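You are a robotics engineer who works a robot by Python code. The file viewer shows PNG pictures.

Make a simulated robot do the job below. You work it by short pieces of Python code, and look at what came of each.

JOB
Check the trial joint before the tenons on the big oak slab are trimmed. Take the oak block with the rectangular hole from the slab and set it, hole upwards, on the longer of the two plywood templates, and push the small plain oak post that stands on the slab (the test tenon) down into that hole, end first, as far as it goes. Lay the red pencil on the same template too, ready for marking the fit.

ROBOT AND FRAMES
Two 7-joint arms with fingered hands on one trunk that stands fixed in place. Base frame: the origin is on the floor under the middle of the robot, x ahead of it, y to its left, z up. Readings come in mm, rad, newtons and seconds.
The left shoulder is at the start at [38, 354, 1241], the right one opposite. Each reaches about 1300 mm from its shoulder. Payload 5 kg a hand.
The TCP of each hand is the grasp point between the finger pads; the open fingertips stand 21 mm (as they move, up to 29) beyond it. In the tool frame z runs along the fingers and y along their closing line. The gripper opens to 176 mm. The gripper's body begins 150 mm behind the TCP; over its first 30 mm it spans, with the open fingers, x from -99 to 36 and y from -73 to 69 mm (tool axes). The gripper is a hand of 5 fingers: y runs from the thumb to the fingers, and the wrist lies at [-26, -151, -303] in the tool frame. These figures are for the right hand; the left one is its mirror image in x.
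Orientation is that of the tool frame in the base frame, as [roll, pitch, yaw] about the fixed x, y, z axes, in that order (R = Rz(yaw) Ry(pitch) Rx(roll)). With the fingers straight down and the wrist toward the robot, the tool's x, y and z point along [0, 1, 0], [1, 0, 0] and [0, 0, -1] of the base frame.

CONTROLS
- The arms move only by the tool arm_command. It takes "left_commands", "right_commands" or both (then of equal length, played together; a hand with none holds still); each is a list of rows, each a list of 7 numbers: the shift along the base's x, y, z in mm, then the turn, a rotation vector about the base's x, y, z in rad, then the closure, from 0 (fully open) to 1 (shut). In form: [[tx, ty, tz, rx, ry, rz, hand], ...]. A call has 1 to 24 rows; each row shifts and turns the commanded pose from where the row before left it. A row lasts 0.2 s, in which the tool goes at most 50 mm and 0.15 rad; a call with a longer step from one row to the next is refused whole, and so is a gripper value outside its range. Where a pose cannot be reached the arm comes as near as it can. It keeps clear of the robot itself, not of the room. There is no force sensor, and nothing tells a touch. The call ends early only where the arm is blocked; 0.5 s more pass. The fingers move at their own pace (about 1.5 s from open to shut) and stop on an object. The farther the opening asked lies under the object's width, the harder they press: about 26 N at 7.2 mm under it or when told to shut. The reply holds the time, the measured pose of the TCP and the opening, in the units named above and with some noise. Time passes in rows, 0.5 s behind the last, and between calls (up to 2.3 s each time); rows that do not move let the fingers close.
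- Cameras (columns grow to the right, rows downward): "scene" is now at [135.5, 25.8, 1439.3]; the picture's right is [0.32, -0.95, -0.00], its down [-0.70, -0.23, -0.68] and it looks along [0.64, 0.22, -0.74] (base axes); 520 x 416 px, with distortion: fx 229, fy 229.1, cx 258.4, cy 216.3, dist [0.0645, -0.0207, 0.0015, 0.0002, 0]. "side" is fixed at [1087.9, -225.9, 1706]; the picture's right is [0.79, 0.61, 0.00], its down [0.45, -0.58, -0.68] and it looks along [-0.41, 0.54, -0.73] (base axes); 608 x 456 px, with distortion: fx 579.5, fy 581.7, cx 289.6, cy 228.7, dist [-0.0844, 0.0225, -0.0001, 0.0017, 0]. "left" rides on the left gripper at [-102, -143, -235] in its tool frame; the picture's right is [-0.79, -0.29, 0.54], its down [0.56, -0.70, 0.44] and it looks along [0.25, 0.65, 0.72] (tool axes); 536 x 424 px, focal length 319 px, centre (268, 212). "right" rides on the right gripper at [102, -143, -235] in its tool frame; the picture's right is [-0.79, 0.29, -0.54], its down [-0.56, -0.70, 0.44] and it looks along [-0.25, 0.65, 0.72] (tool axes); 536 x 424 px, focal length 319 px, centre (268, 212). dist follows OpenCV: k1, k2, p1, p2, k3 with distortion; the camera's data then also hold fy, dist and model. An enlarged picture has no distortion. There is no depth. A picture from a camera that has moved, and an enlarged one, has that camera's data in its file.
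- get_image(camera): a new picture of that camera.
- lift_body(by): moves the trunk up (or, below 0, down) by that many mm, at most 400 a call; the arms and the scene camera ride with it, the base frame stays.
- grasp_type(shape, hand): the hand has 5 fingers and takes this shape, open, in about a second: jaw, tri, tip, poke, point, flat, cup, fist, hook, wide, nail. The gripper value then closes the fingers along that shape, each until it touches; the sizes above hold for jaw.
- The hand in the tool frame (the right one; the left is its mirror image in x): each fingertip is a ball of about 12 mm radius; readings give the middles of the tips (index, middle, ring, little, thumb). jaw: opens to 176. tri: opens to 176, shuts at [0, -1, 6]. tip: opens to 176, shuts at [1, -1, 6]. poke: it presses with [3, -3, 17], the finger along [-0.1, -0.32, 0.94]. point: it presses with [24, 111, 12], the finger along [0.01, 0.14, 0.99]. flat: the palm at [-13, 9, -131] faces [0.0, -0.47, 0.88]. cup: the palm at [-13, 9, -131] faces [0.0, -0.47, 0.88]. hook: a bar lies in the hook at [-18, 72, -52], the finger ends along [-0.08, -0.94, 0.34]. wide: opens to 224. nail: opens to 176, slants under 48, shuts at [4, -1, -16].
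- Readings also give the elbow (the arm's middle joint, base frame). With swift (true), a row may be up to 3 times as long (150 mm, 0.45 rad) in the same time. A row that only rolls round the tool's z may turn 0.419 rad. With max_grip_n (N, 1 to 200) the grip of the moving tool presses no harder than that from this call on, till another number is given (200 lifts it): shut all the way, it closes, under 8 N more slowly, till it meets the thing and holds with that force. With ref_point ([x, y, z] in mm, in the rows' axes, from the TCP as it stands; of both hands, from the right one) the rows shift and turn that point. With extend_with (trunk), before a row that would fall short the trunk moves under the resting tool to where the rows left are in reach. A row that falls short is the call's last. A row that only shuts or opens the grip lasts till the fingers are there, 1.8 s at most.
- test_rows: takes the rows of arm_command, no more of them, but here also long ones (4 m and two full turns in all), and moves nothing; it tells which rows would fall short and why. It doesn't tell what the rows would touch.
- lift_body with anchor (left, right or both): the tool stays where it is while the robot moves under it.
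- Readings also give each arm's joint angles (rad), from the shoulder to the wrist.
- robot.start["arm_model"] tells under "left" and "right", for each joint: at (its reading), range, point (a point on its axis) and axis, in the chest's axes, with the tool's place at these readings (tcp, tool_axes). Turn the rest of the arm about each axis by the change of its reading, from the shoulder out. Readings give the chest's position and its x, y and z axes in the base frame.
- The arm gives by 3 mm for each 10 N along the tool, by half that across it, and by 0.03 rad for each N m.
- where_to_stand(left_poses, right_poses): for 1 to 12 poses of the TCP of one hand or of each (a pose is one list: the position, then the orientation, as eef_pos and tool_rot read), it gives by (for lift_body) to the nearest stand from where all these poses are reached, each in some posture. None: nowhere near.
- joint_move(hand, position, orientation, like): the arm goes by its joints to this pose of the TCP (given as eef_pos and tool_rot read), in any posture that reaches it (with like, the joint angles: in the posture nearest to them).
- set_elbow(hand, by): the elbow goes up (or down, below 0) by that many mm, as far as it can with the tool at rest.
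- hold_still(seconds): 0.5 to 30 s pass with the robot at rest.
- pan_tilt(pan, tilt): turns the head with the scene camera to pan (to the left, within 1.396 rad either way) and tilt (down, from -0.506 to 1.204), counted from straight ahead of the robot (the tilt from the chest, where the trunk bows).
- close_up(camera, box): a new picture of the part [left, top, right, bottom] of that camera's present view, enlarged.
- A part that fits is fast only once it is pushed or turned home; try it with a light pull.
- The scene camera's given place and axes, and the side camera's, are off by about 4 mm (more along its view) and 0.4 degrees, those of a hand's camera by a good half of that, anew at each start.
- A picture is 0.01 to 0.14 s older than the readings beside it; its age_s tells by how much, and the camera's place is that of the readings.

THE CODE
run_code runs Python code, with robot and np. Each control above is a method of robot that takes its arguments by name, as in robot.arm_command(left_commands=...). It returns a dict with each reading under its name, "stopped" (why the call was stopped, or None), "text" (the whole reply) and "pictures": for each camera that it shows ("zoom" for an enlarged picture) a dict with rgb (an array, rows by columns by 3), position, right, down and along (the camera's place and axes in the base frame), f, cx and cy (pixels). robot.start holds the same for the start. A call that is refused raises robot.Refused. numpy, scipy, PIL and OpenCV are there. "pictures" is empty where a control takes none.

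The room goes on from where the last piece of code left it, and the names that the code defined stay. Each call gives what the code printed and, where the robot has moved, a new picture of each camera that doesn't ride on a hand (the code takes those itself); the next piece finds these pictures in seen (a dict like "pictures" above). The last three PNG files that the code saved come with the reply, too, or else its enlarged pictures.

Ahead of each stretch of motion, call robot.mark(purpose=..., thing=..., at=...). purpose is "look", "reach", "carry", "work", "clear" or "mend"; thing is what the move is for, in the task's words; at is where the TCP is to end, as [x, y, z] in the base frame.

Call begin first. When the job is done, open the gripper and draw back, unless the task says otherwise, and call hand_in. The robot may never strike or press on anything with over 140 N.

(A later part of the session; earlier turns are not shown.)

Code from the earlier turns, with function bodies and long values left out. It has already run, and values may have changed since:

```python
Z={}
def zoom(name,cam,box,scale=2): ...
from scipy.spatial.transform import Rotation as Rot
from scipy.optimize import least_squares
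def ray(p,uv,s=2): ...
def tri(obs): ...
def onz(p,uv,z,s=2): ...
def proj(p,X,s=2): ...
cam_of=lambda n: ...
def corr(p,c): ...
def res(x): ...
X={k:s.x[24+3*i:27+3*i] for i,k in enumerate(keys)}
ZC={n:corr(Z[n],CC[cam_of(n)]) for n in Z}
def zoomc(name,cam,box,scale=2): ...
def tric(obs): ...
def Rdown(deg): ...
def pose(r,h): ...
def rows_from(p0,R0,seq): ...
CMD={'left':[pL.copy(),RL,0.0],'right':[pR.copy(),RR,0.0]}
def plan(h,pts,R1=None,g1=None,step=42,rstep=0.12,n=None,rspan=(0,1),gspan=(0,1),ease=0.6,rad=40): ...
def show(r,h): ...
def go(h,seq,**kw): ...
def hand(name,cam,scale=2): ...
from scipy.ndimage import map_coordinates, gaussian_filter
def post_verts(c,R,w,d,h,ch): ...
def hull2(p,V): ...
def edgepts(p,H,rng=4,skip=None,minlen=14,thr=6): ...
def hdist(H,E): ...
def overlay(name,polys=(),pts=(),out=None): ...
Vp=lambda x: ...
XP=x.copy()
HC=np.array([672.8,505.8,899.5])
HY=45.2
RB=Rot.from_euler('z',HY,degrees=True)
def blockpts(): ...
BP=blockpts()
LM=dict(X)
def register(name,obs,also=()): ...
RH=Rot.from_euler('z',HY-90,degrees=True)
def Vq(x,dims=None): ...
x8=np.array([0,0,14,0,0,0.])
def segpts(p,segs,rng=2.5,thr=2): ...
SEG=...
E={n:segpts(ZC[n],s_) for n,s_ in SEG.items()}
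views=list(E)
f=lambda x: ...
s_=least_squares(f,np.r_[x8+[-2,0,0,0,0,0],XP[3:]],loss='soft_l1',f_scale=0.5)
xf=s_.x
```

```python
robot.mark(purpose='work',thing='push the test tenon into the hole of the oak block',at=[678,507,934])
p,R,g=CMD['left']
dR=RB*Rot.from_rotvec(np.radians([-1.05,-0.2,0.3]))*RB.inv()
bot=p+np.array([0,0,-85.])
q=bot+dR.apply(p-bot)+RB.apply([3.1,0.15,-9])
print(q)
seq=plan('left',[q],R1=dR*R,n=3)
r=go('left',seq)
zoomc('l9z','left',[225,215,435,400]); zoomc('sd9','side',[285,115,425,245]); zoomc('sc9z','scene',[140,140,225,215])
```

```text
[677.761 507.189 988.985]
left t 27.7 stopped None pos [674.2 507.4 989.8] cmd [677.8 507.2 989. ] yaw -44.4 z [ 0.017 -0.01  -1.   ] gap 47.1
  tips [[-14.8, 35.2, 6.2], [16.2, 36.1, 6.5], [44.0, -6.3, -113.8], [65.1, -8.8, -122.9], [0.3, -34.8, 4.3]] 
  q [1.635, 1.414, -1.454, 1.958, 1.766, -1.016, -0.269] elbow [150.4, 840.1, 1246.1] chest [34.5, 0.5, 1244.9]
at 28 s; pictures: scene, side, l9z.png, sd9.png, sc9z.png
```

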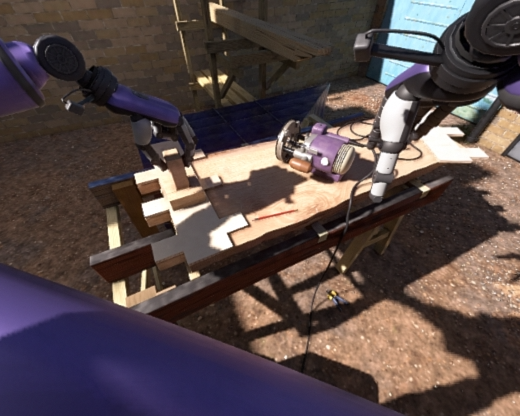

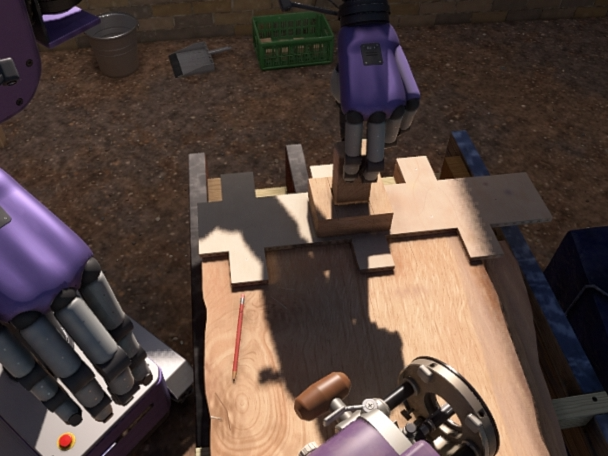

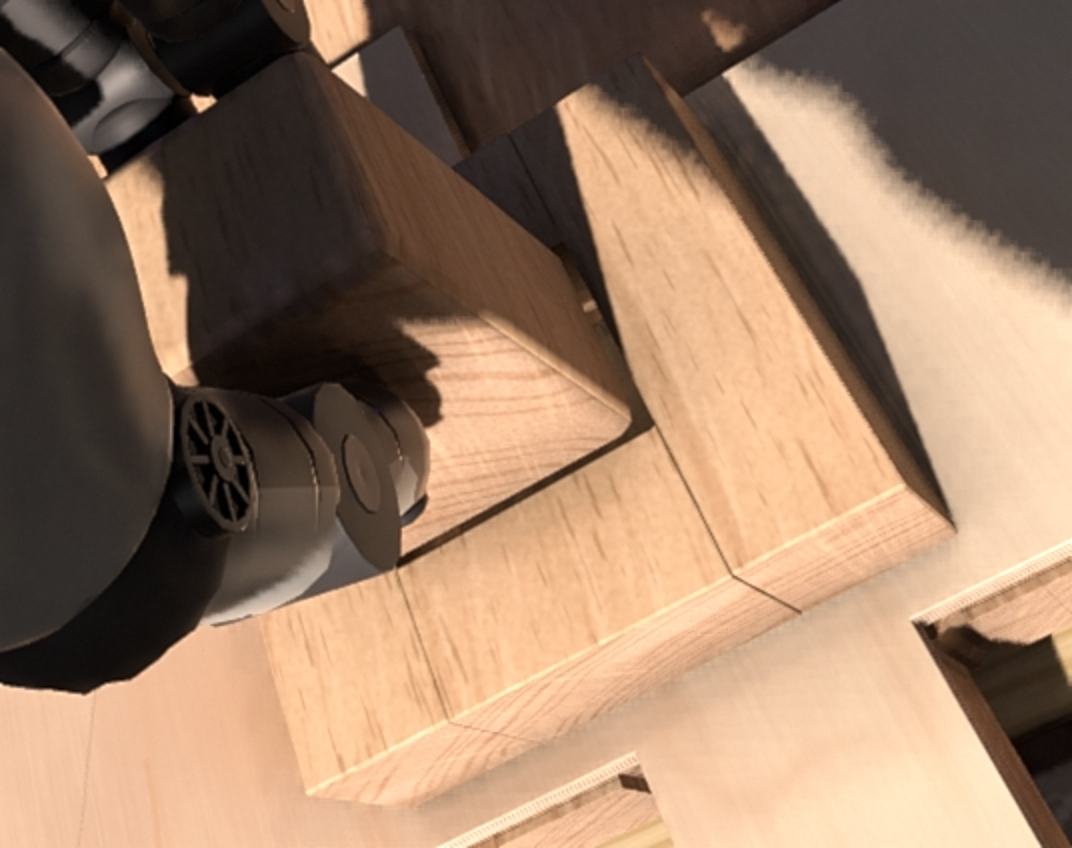

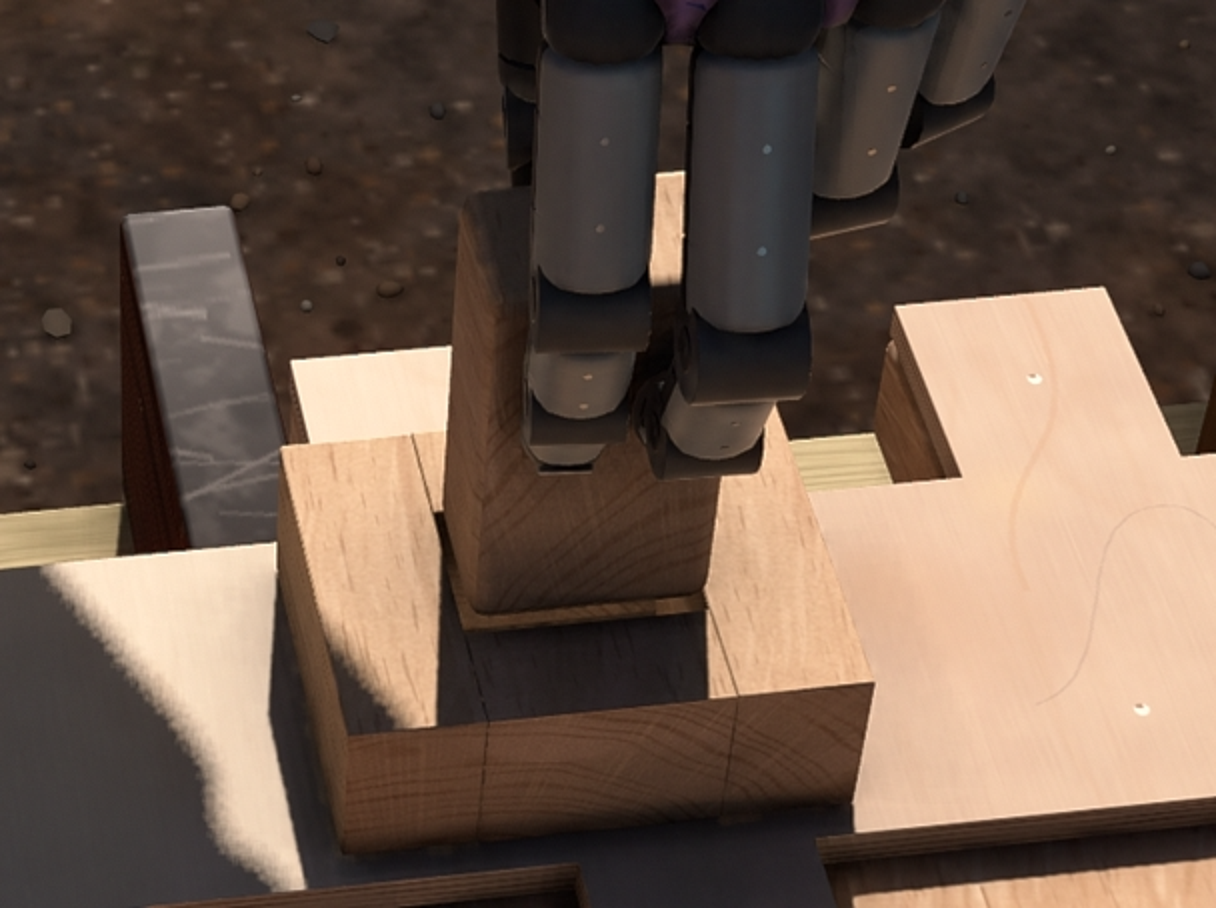

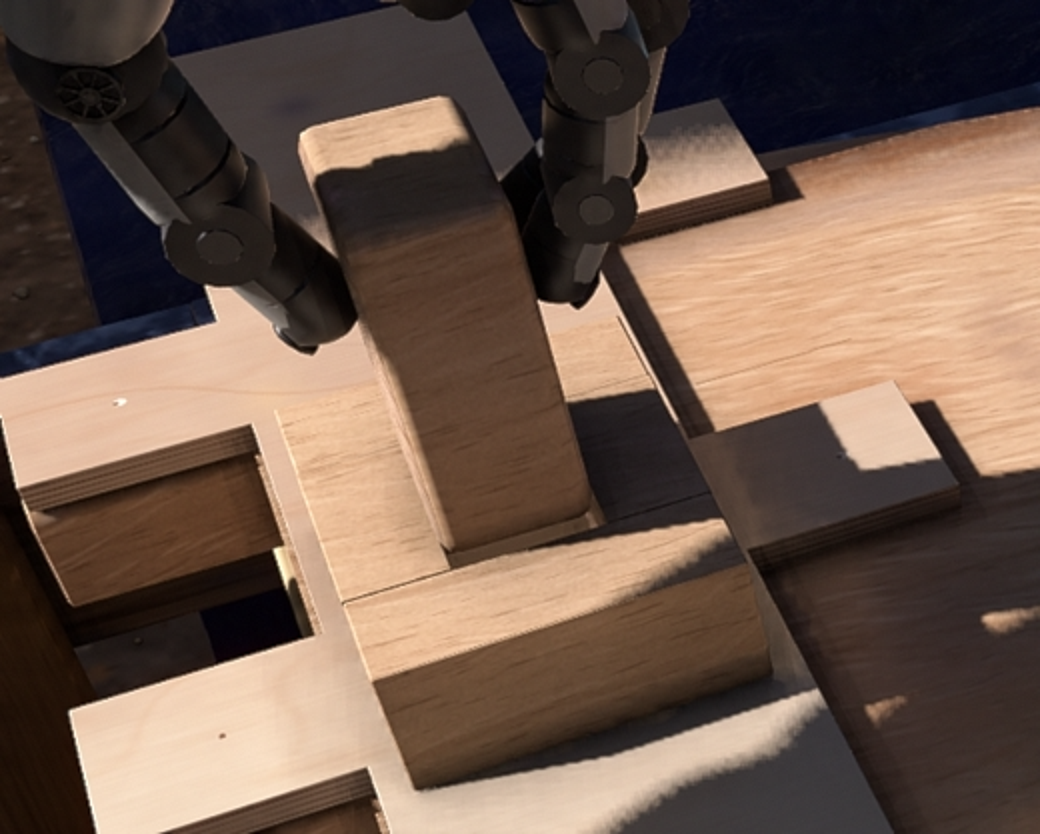

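```python
ZC['sd9']=dict(ZC['sd8'],rgb=Z['sd9']['rgb'])
register('sc9z',dict(A=(372,681),B=(747,562),C=(618,316),D=(275,410),a=(451,569),b=(607,525),sa=(343,602),A0=(414,789),B0=(772,674)))
register('l9z',dict(A=(903,484),B=(640,52),D=(307,794),a=(656,426),d=(397,568),sa=(734,575),sd=(449,719),A0=(957,530),b=(563,242)))
x9=np.array([0,0,3,0,0,0.])
dims=np.array([68.3,48.5,118,2.7])
def sub(p,x,dims,skip): return edgepts(p,hull2(p,Vq(x,dims)),rng=3,skip=skip,thr=3)
SEG9={'sd9':[((458,230),(445,490)),((478,193),(525,188)),((660,174),(680,172)),((719,485),(708,575)),((490,613),(690,593))],
'sc9z':[((316,124),(433,97)),((302,158),(325,222)),((362,335),(415,490)),((462,112),(497,178)),((545,320),(586,485)),((460,551),(578,515))],
'l9z':SEG['l8z']}
E={n:segpts(ZC[n],s_) for n,s_ in SEG9.items()}
for views in [list(E),['sd9','sc9z'],['sd9','l9z'],['sc9z','l9z']]:
    f=lambda x: np.concatenate([hdist(hull2(ZC[n],Vq(x,dims)),E[n]) for n in views])
    s_=least_squares(f,x9,loss='soft_l1',f_scale=0.5); print(views,s_.x.round(2),np.median(abs(s_.fun)))
```

```text
sc9z [-0.415  1.305 -1.684 -0.     0.     0.001] {'A': [-1.0, -0.8], 'B': [-1.3, 1.7], 'C': [-0.7, -0.7], 'D': [0.9, -0.4], 'a': [0.8, 1.3], 'b': [0.5, -1.5], 'sa': [0.8, 0.8], 'A0': [0.2, 0.3], 'B0': [-0.4, -0.9]}
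l9z [-1.383  0.593 -2.608 -0.     0.001 -0.002] {'A': [2.0, 1.0], 'B': [-1.4, -0.1], 'D': [-0.4, -1.0], 'a': [0.7, 0.1], 'd': [1.0, 1.2], 'sa': [-2.1, -0.9], 'sd': [1.6, -0.2], 'A0': [-1.0, 1.3], 'b': [-0.5, -1.4]}
['sd9', 'sc9z', 'l9z'] [ 0.96  1.    2.46  0.31 -0.15  0.44] 0.42426471825681045
['sd9', 'sc9z'] [ 0.93  1.04  2.34  0.28 -0.21  0.44] 0.36855086821435856
['sd9', 'l9z'] [ 0.97  0.87  2.34  0.25 -0.15  0.33] 0.4352376059787496
['sc9z', 'l9z'] [ 0.91  1.15  2.68  0.39 -0.07  0.43] 0.34106404218706743
at 28 s; pictures: none, as the robot has not moved
```

```python
p,R,g=CMD['left']
dR=RB*Rot.from_rotvec(np.radians([-0.2,0.1,-0.3]))*RB.inv()
bot=p+np.array([0,0,-85.])
q=bot+dR.apply(p-bot)+RB.apply([-0.9,-1.0,0]); R2=dR*R
seq=[(q+[0,0,-dz],R2,g) for dz in [1,3,6,10,15,20,24]]
r=go('left',seq)
zoomc('l10z','left',[225,215,435,400]); zoomc('sd10','side',[285,115,425,245]); zoomc('sc10z','scene',[140,140,225,215])
```

```text
left t 29.6 stopped None pos [676.2 506.3 973.5] cmd [677.7 506.2 965. ] yaw -44.92 z [ 0.022 -0.012 -1.   ] gap 48.2
  tips [[-14.8, 35.2, 6.2], [15.9, 36.3, 5.3], [44.0, -6.3, -113.8], [65.1, -8.8, -122.9], [-0.5, -34.9, 3.5]] 
  q [1.606, 1.412, -1.457, 1.958, 1.758, -0.986, -0.286] elbow [153.3, 839.4, 1245.7] chest [34.1, 0.1, 1244.9]
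at 30 s; pictures: scene, side, l10z.png, sd10.png, sc10z.png
```

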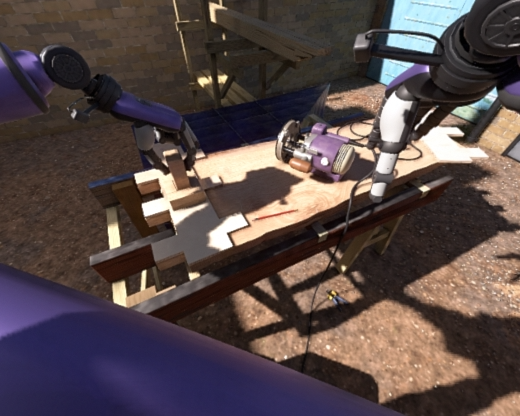

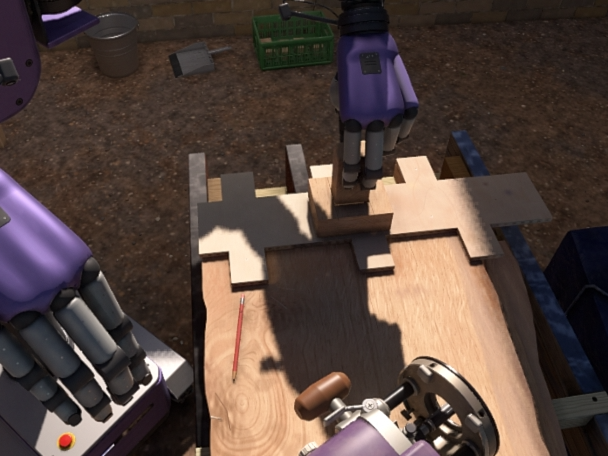

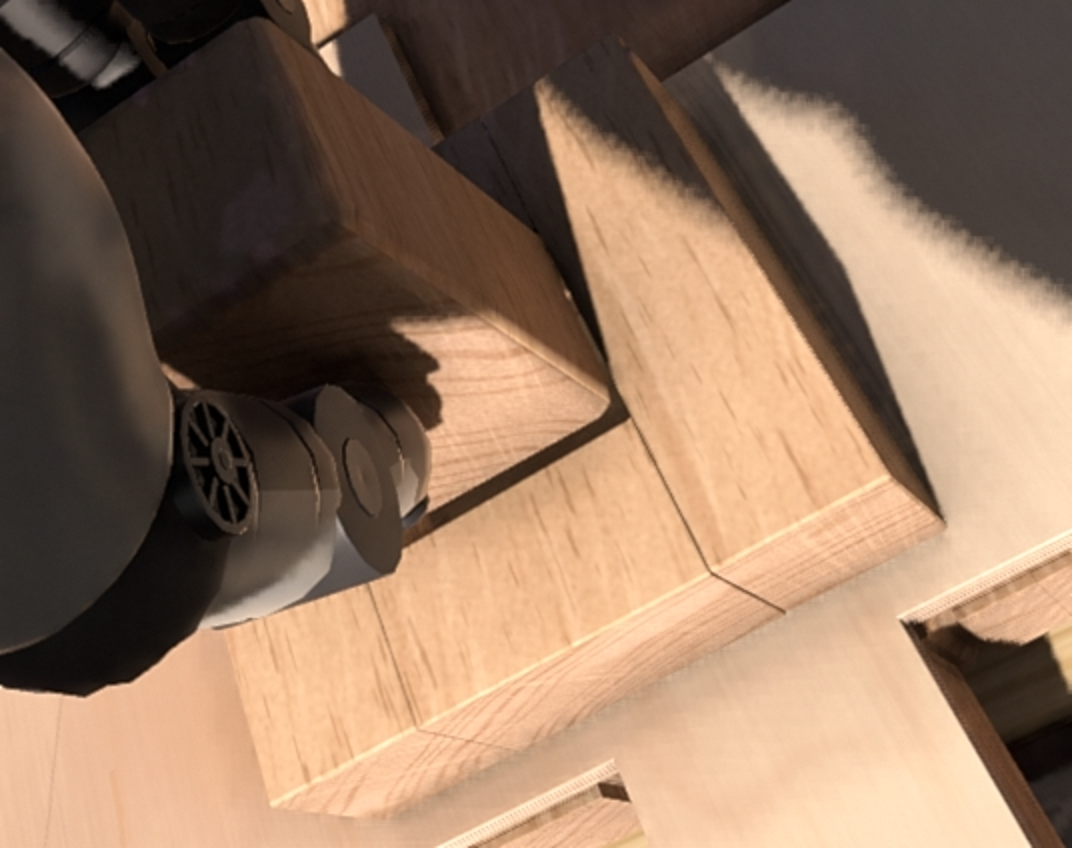

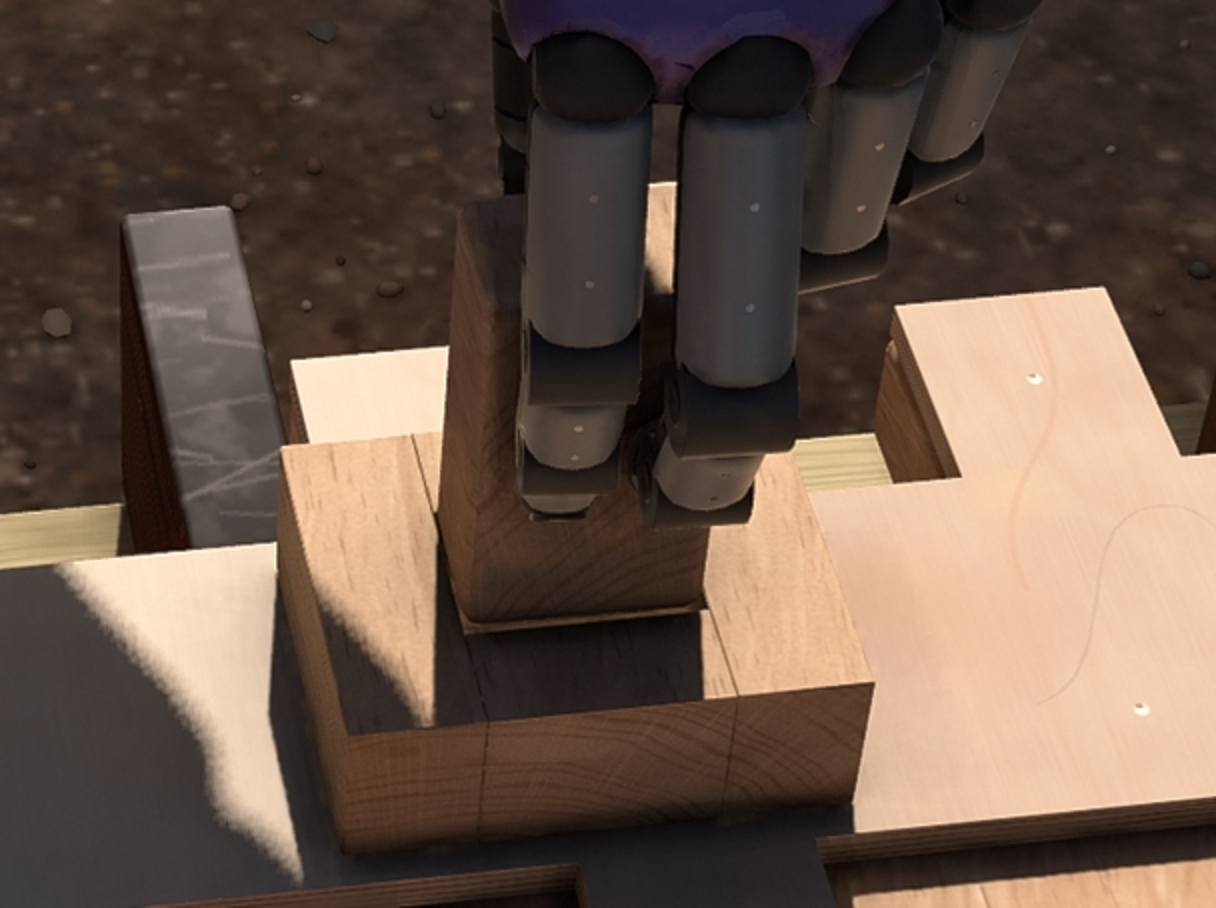

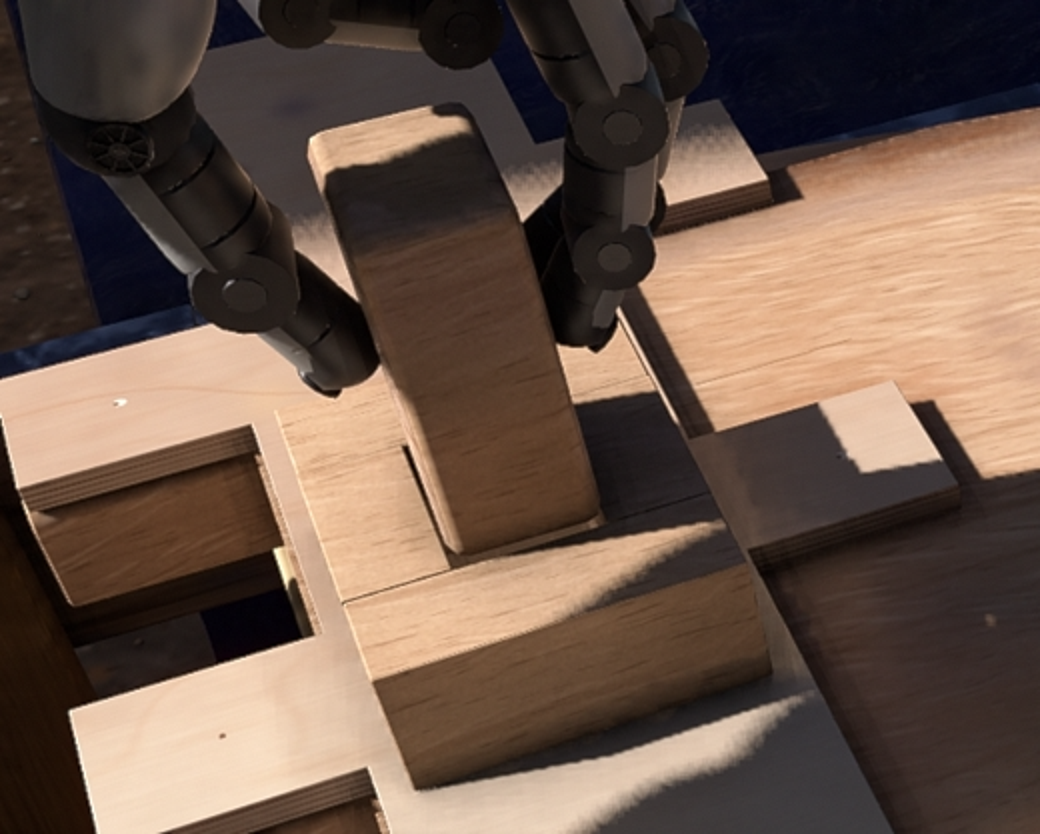

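```python
ZC['sd10']=dict(ZC['sd8'],rgb=Z['sd10']['rgb'])
register('sc10z',dict(A=(372,681),B=(747,562),C=(618,316),D=(275,410),a=(451,569),b=(607,525),d=(402,446),sa=(343,602),A0=(414,789),B0=(772,674)))
register('l10z',dict(A=(888,476),B=(617,35),D=(270,805),a=(630,418),sa=(711,571),sd=(416,727),A0=(947,524)))
SEG10={'sd10':[((456,235),(441,495)),((474,201),(518,197)),((654,184),(672,182)),((708,535),(702,585)),((484,622),(685,604))],
'sc10z':[((324,131),(420,107)),((311,165),(333,228)),((388,380),(402,425)),((474,122),(510,195)),((560,355),(596,495)),((470,554),(585,521))],
'l10z':[((110,112),(235,25)),((330,72),(530,226)),((548,256),(603,370)),((435,512),(592,424))]}
E={n:segpts(ZC[n],s_) for n,s_ in SEG10.items()}
for views in [['sd10','sc10z'],['sd10','l10z'],['sc10z','l10z'],list(E)]:
    f=lambda x: np.concatenate([hdist(hull2(ZC[n],Vq(x,dims)),E[n]) for n in views])
    s_=least_squares(f,np.zeros(6),loss='soft_l1',f_scale=0.5); print(views,s_.x.round(2),np.median(abs(s_.fun)))
x10=s_.x
f=lambda x: np.r_[np.concatenate([hdist(hull2(ZC[n],Vq(x[:6],x[6:])),E[n]) for n in views]),(x[6:]-dims)/1.0,x[2]/0.1]
s_=least_squares(f,np.r_[x10,dims],loss='soft_l1',f_scale=0.5); print(s_.x.round(2),np.median(abs(s_.fun)))
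zoomc('l10y','left',[290,255,380,345]); zoomc('sd10y','side',[305,160,405,235]); zoomc('sc10y','scene',[160,165,210,205])
```

```text
sc10z [-0.154  1.691 -1.7   -0.001  0.     0.001] {'A': [-1.1, -0.8], 'B': [-1.4, 1.7], 'C': [-0.7, -0.7], 'D': [0.9, -0.3], 'a': [0.8, 1.3], 'b': [0.5, -1.6], 'd': [0.3, 0.2], 'sa': [0.7, 0.8], 'A0': [0.2, 0.3], 'B0': [-0.4, -0.9]}
l10z [-2.135  1.142 -3.108 -0.002 -0.002 -0.001] {'A': [1.3, 0.3], 'B': [-2.9, -2.2], 'D': [-0.2, -0.5], 'a': [2.1, 0.2], 'sa': [-1.3, 0.5], 'sd': [2.6, -1.3], 'A0': [-1.8, 2.8]}
['sd10', 'sc10z'] [-1.16 -2.13  1.2  -0.43  0.12 -1.09] 0.19288210798960126
['sd10', 'l10z'] [-1.26 -1.36  0.82  0.22  0.7   0.16] 0.5793670171949348
['sc10z', 'l10z'] [-1.65 -1.23  1.19  0.17  1.16 -0.49] 0.32845086058161144
['sd10', 'sc10z', 'l10z'] [-1.26 -1.35  1.03  0.12  0.71 -0.19] 0.49396349129220596
[ -1.19  -1.47  -0.    -0.02   0.36  -0.22  68.13  48.44 120.06   3.35] 0.36340748870664186
at 30 s; pictures: l10y.png, sd10y.png, sc10y.png
```

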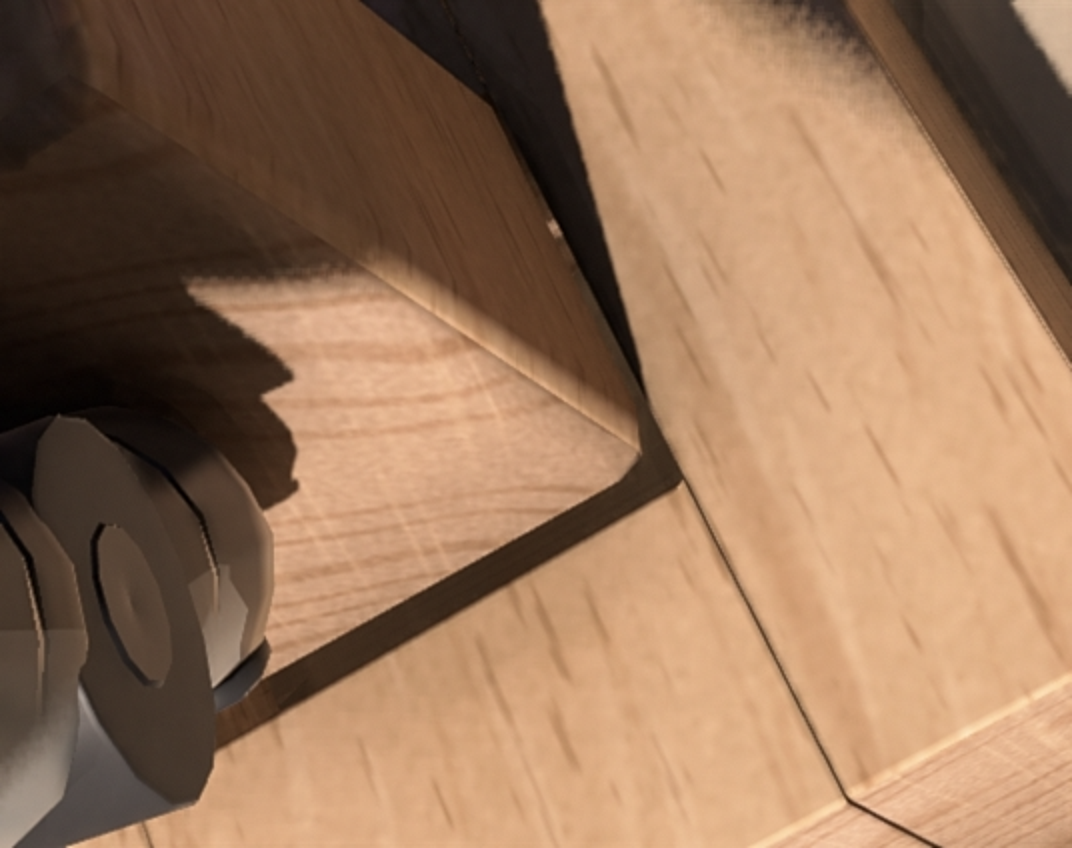

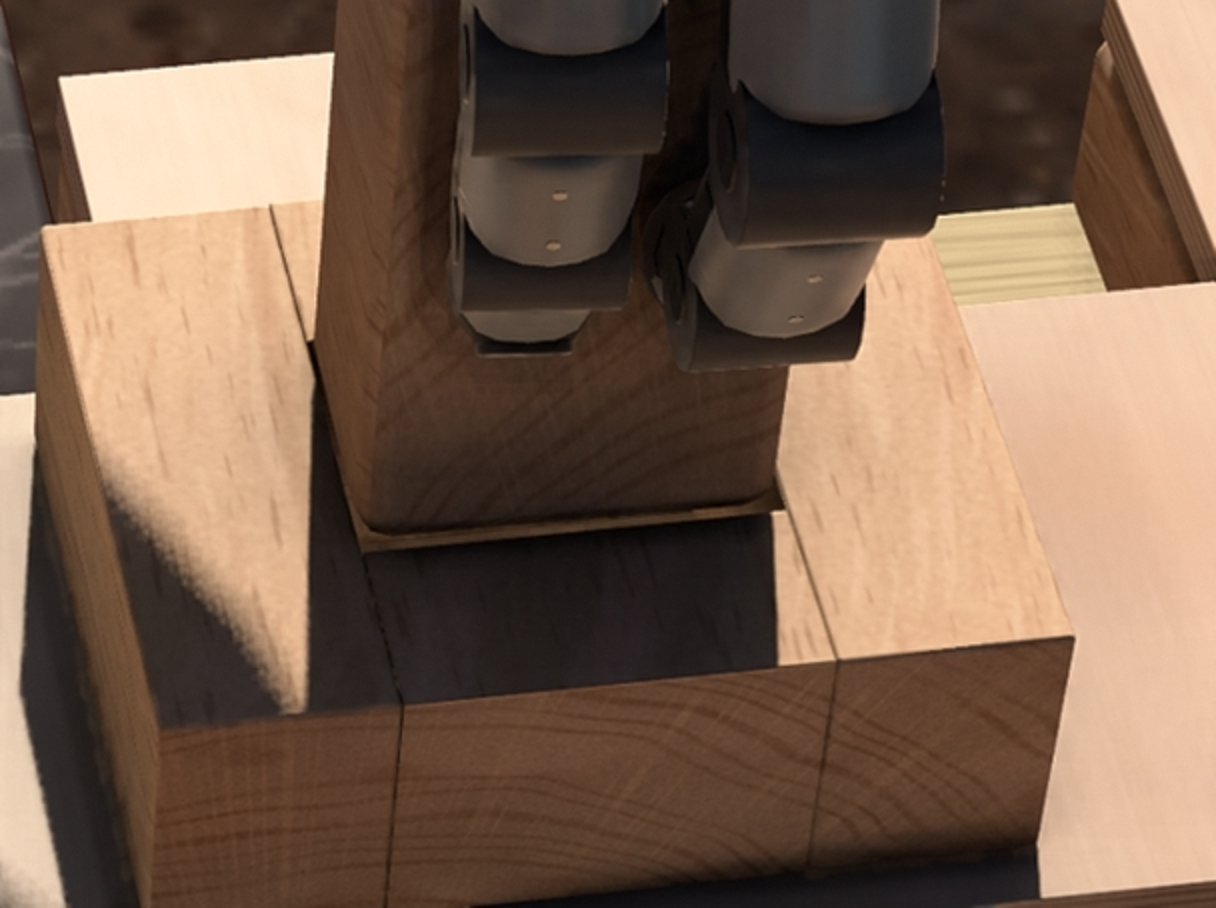

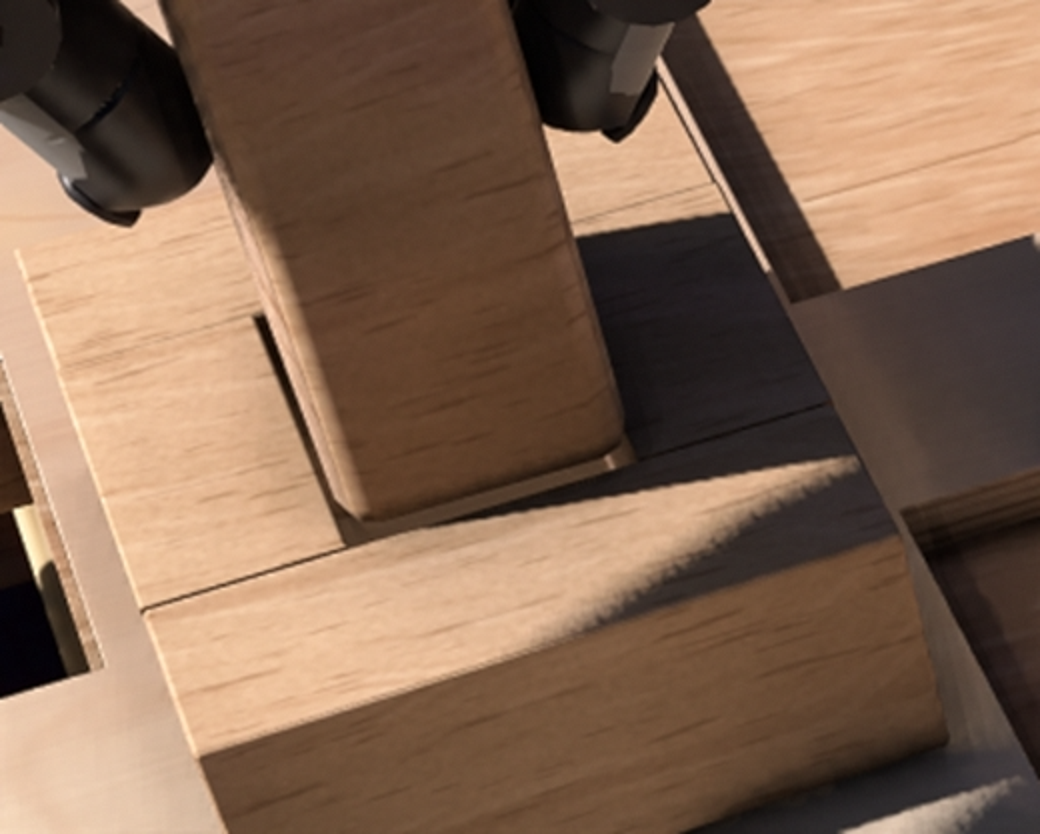

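```python
dims=np.array([68.05,48.2,120,3.3])
robot.mark(purpose='mend',thing='test tenon caught on the rim of the hole',at=[677.6,507.1,975.5])
p,R,g=CMD['left']
q=p+RB.apply([0.6,0.7,0]); q[2]=975.5
r=go('left',[(p+[0,0,5],R,g),(q,R,g),(q,R,g)])
def look(i):
    zoomc(f'l{i}z','left',[225,215,435,400]); zoomc(f'sd{i}','side',[285,115,425,245]); zoomc(f'sc{i}z','scene',[140,140,225,215])
    ZC[f'sd{i}']=dict(ZC['sd8'],rgb=Z[f'sd{i}']['rgb'])
look(11)
```

```text
left t 30.6 stopped None pos [676.4 506.8 976.4] cmd [677.7 507.1 975.5] yaw -44.97 z [ 0.017 -0.009 -1.   ] gap 47.6
  tips [[-14.8, 35.2, 6.2], [15.4, 35.7, 6.0], [44.0, -6.3, -113.8], [65.1, -8.8, -122.9], [-1.0, -34.3, 4.2]] 
  q [1.607, 1.412, -1.45, 1.957, 1.761, -0.998, -0.283] elbow [153.3, 841.5, 1245.8] chest [34.8, 0.4, 1244.9]
at 31 s; pictures: scene, side, l11z.png, sd11.png, sc11z.png
```

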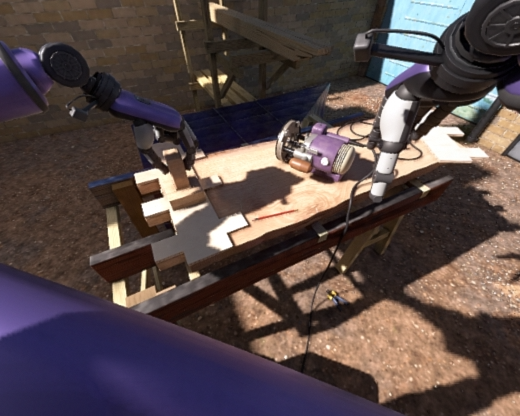

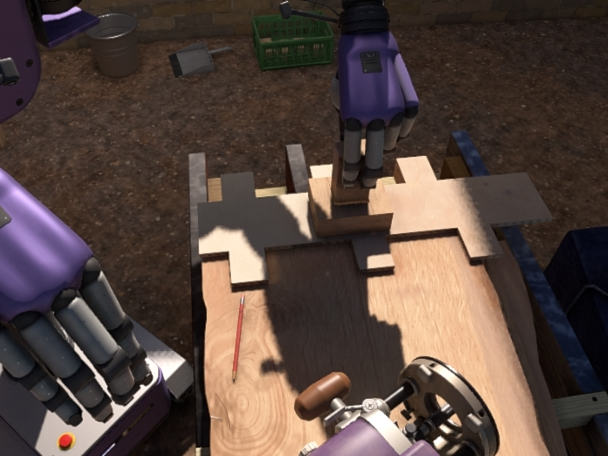

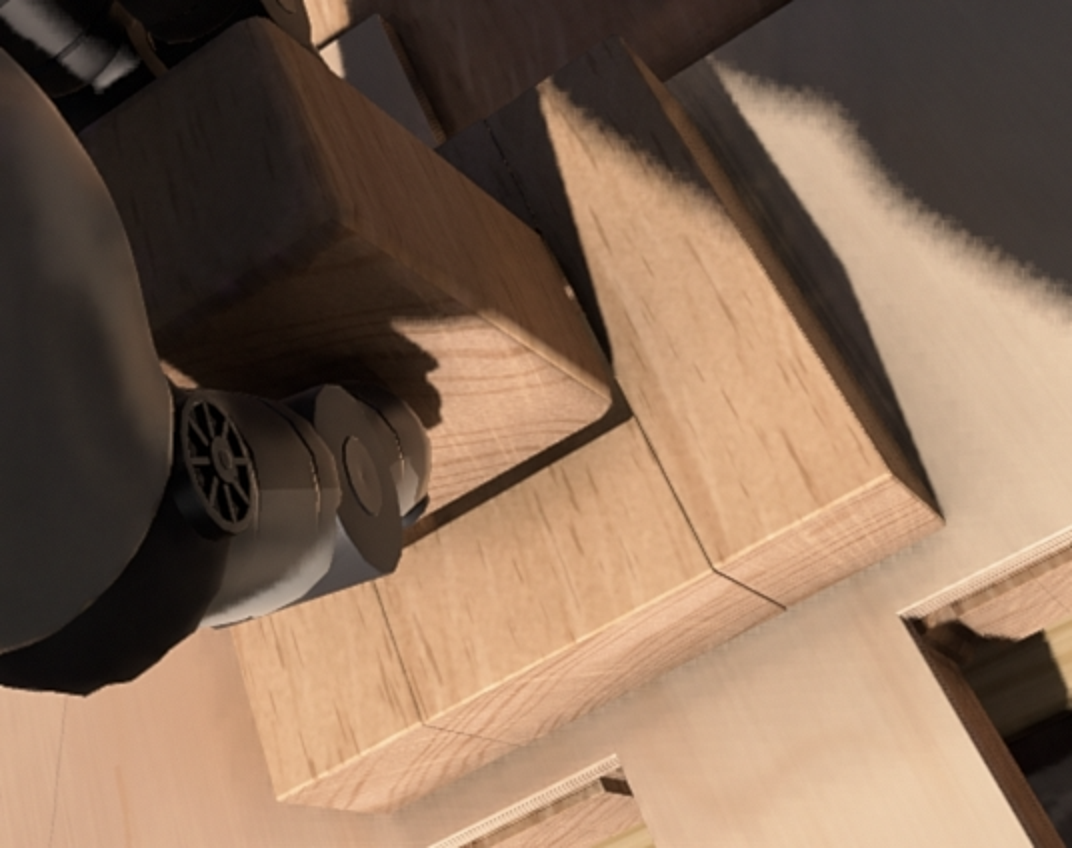

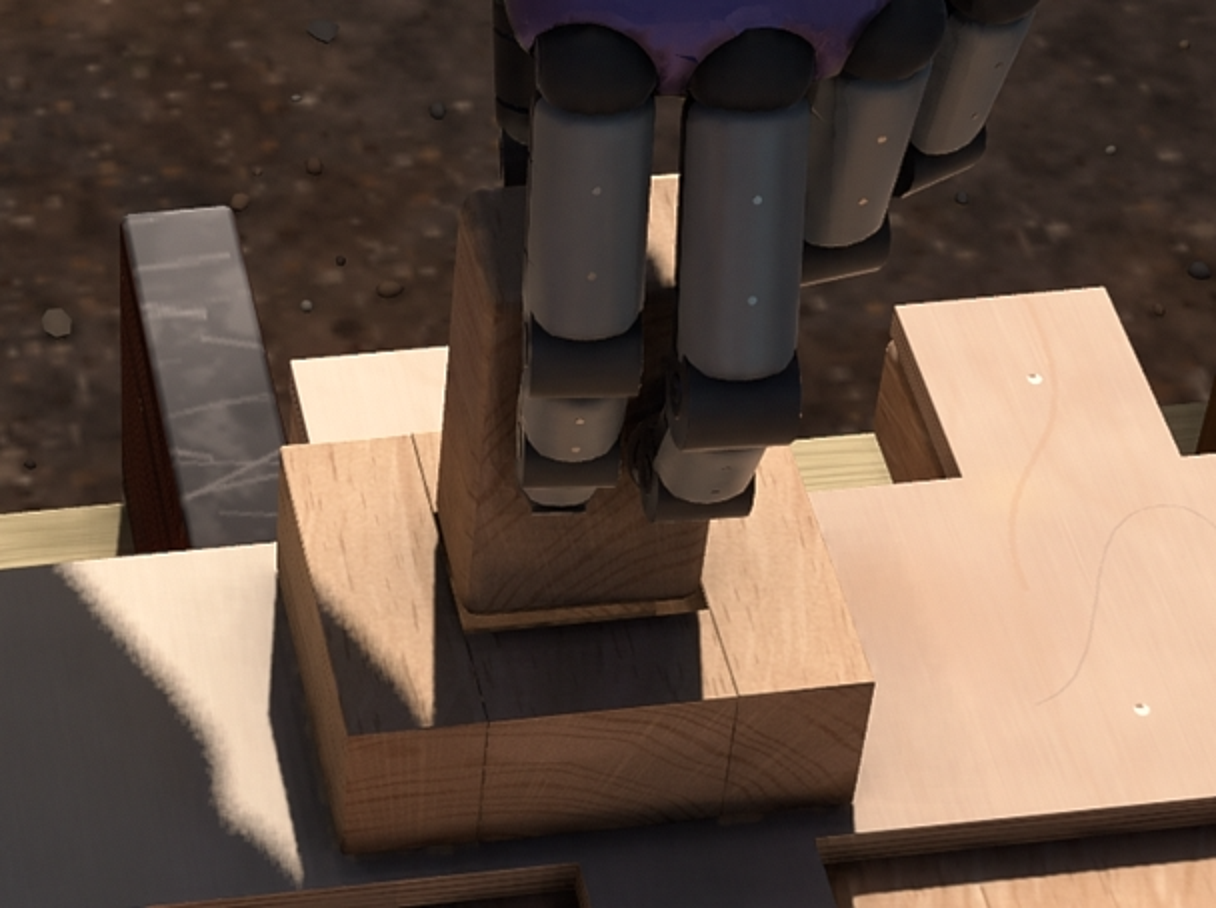

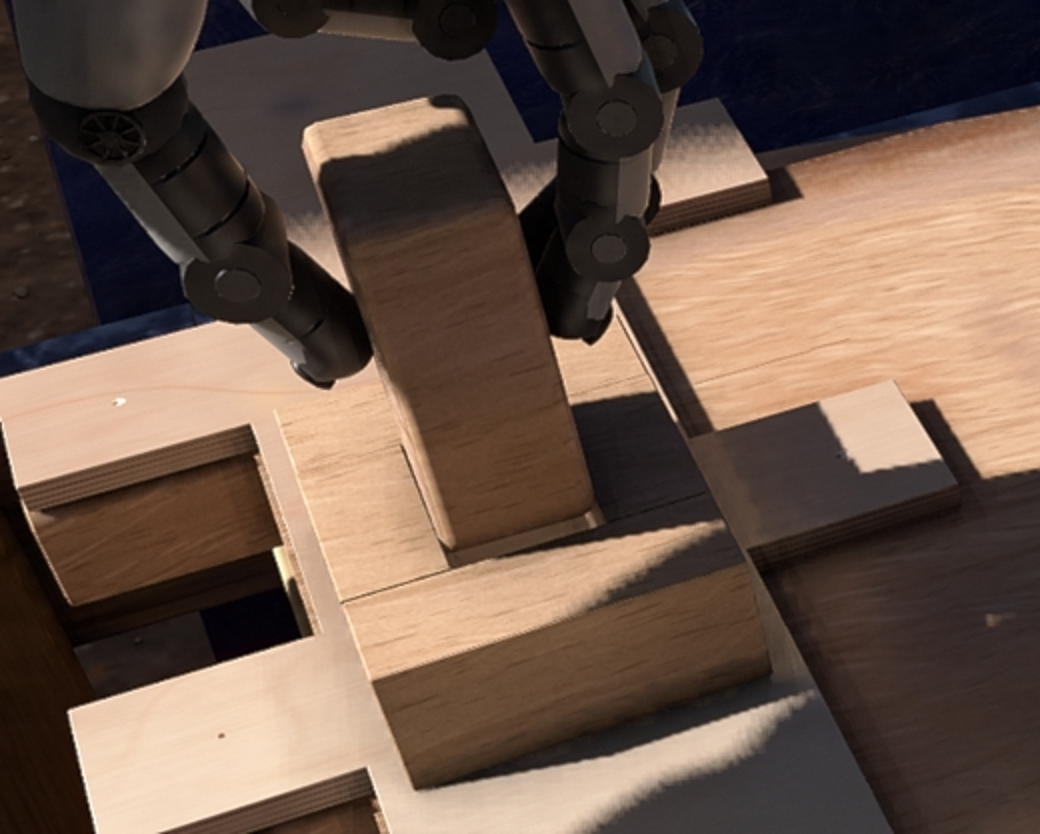

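```python
def line_d(p,P,Q,E):
    a,b=proj(p,np.array([P,Q]),1); t=(b-a)/np.linalg.norm(b-a); return (E-a)@np.array([t[1],-t[0]])
def reg_edges(name,edges):
    # edges: (k1,k2,t0,t1) on the block
    for rng in (2.5,1.8):
        p=ZC[name]; EE=[]
        for k1,k2,t0,t1 in edges:
            a,b=proj(p,np.array([BP[k1]+(BP[k2]-BP[k1])*t0,BP[k1]+(BP[k2]-BP[k1])*t1]),2)
            EE.append(segpts(p,[(a,b)],rng=rng).reshape(-1,2))
        f=lambda c: np.r_[np.concatenate([line_d(corr(p,c),BP[e[0]],BP[e[1]],E_) for e,E_ in zip(edges,EE)]),c[:3]/1.5,c[3:]/0.004]
        s=least_squares(f,np.zeros(6),x_scale=[1,1,1,.002,.002,.002],loss='soft_l1',f_scale=.5); ZC[name]=corr(p,s.x)
    p=ZC[name]
    print(name,[(e[0]+e[1],len(E_),round(float(np.median(line_d(p,BP[e[0]],BP[e[1]],E_))),2)) for e,E_ in zip(edges,EE) if len(E_)])
register('sc11z',dict(A=(372,681),B=(747,562),C=(618,316),D=(275,410),a=(451,569),b=(607,525),d=(402,446),sa=(343,602),A0=(414,789),B0=(772,674)))
register('l11z',dict(A=(890,473),B=(620,37),D=(277,798),a=(634,416),sa=(714,569),sd=(422,723),A0=(946,521)))
ED={'sd':[('A','B',.05,.75),('A','sa',.1,.9),('sc','C',.1,.9),('C','D',.05,.95),('B','sb',.5,.9),('b','c',.05,.85)],
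'sc':[('A','B',.05,.7),('A','D',.05,.6),('a','b',.05,.4),('a','d',.05,.9),('B','C',.05,.45)],
'l':[('A','B',.05,.55),('A','D',.05,.95),('a','d',.05,.75),('a','b',.02,.2),('B','C',.15,.4)]}
reg_edges('sd11',ED['sd']); reg_edges('sc11z',ED['sc']); reg_edges('l11z',ED['l'])
SEG11={'sd11':[((457,230),(439,492)),((478,191),(520,187)),((656,176),(674,174)),((707,530),(701,580)),((484,613),(685,595))],
'sc11z':[((320,123),(418,99)),((306,160),(328,222)),((380,372),(396,420)),((470,116),(505,190)),((556,350),(590,490)),((462,549),(580,515))],
'l11z':[((110,112),(235,25)),((330,72),(530,226)),((548,256),(604,370)),((435,512),(594,424))]}
def fitpost(SEG,x0=np.zeros(6)):
    E={n:segpts(ZC[n],s_) for n,s_ in SEG.items()}; N=list(E)
    for views in [[N[0],N[1]],[N[0],N[2]],[N[1],N[2]],N]:
        f=lambda x: np.concatenate([hdist(hull2(ZC[n],Vq(x,dims)),E[n]) for n in views])
        s_=least_squares(f,x0,loss='soft_l1',f_scale=0.5); print(views,s_.x.round(2),np.median(abs(s_.fun)).round(2))
    x=s_.x
    f=lambda x: np.r_[np.concatenate([hdist(hull2(ZC[n],Vq(x[:6],x[6:])),E[n]) for n in views]),(x[6:]-dims)/0.5]
    s_=least_squares(f,np.r_[x,dims],loss='soft_l1',f_scale=0.5); print(s_.x.round(2),np.median(abs(s_.fun)).round(2))
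    for n in N: overlay(n,[hull2(ZC[n],Vq(x,dims)),proj(ZC[n],np.array([BP[k] for k in 'abcd']),1),proj(ZC[n],np.array([BP[k] for k in 'ABCD']),1)],E[n])
    return x
x11=fitpost(SEG11)
```

```text
sc11z [-0.53   1.406 -1.607 -0.     0.     0.001] {'A': [-1.1, -0.7], 'B': [-1.3, 1.7], 'C': [-0.7, -0.8], 'D': [0.9, -0.4], 'a': [0.8, 1.3], 'b': [0.5, -1.6], 'd': [0.3, 0.1], 'sa': [0.7, 0.8], 'A0': [0.2, 0.4], 'B0': [-0.4, -0.9]}
l11z [-0.913  0.722 -1.958 -0.004 -0.003 -0.002] {'A': [0.5, 1.3], 'B': [-2.7, -2.5], 'D': [-0.1, 0.6], 'a': [1.7, 0.7], 'sa': [-1.2, -0.8], 'sd': [2.5, -2.4], 'A0': [-1.1, 2.8]}
sd11 [('AB', 24, 0.08), ('Asa', 14, -0.19), ('scC', 14, -0.0), ('CD', 28, -0.09), ('Bsb', 8, -0.78), ('bc', 16, 0.21)]
sc11z [('AB', 30, -0.03), ('AD', 20, 0.5), ('ab', 5, -0.27), ('ad', 15, -1.05), ('BC', 15, -0.13)]
l11z [('AB', 36, -0.04), ('AD', 63, -0.15), ('ad', 27, 0.41), ('ab', 6, 0.12), ('BC', 17, -0.21)]
['sd11', 'sc11z'] [-0.94 -0.18  2.32  0.52  0.22 -0.63] 0.26
['sd11', 'l11z'] [-1.1   0.14  2.57  1.1   0.49 -0.25] 0.27
['sc11z', 'l11z'] [-1.3   0.25  2.77  1.    0.69 -0.45] 0.23
['sd11', 'sc11z', 'l11z'] [-1.09  0.09  2.56  0.91  0.46 -0.35] 0.35
[ -1.15   0.13   3.96   0.81   0.48  -0.09  66.79  47.81 117.14   1.26] 0.28
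at 31 s; pictures: sd11_o.png, sc11z_o.png, l11z_o.png
```

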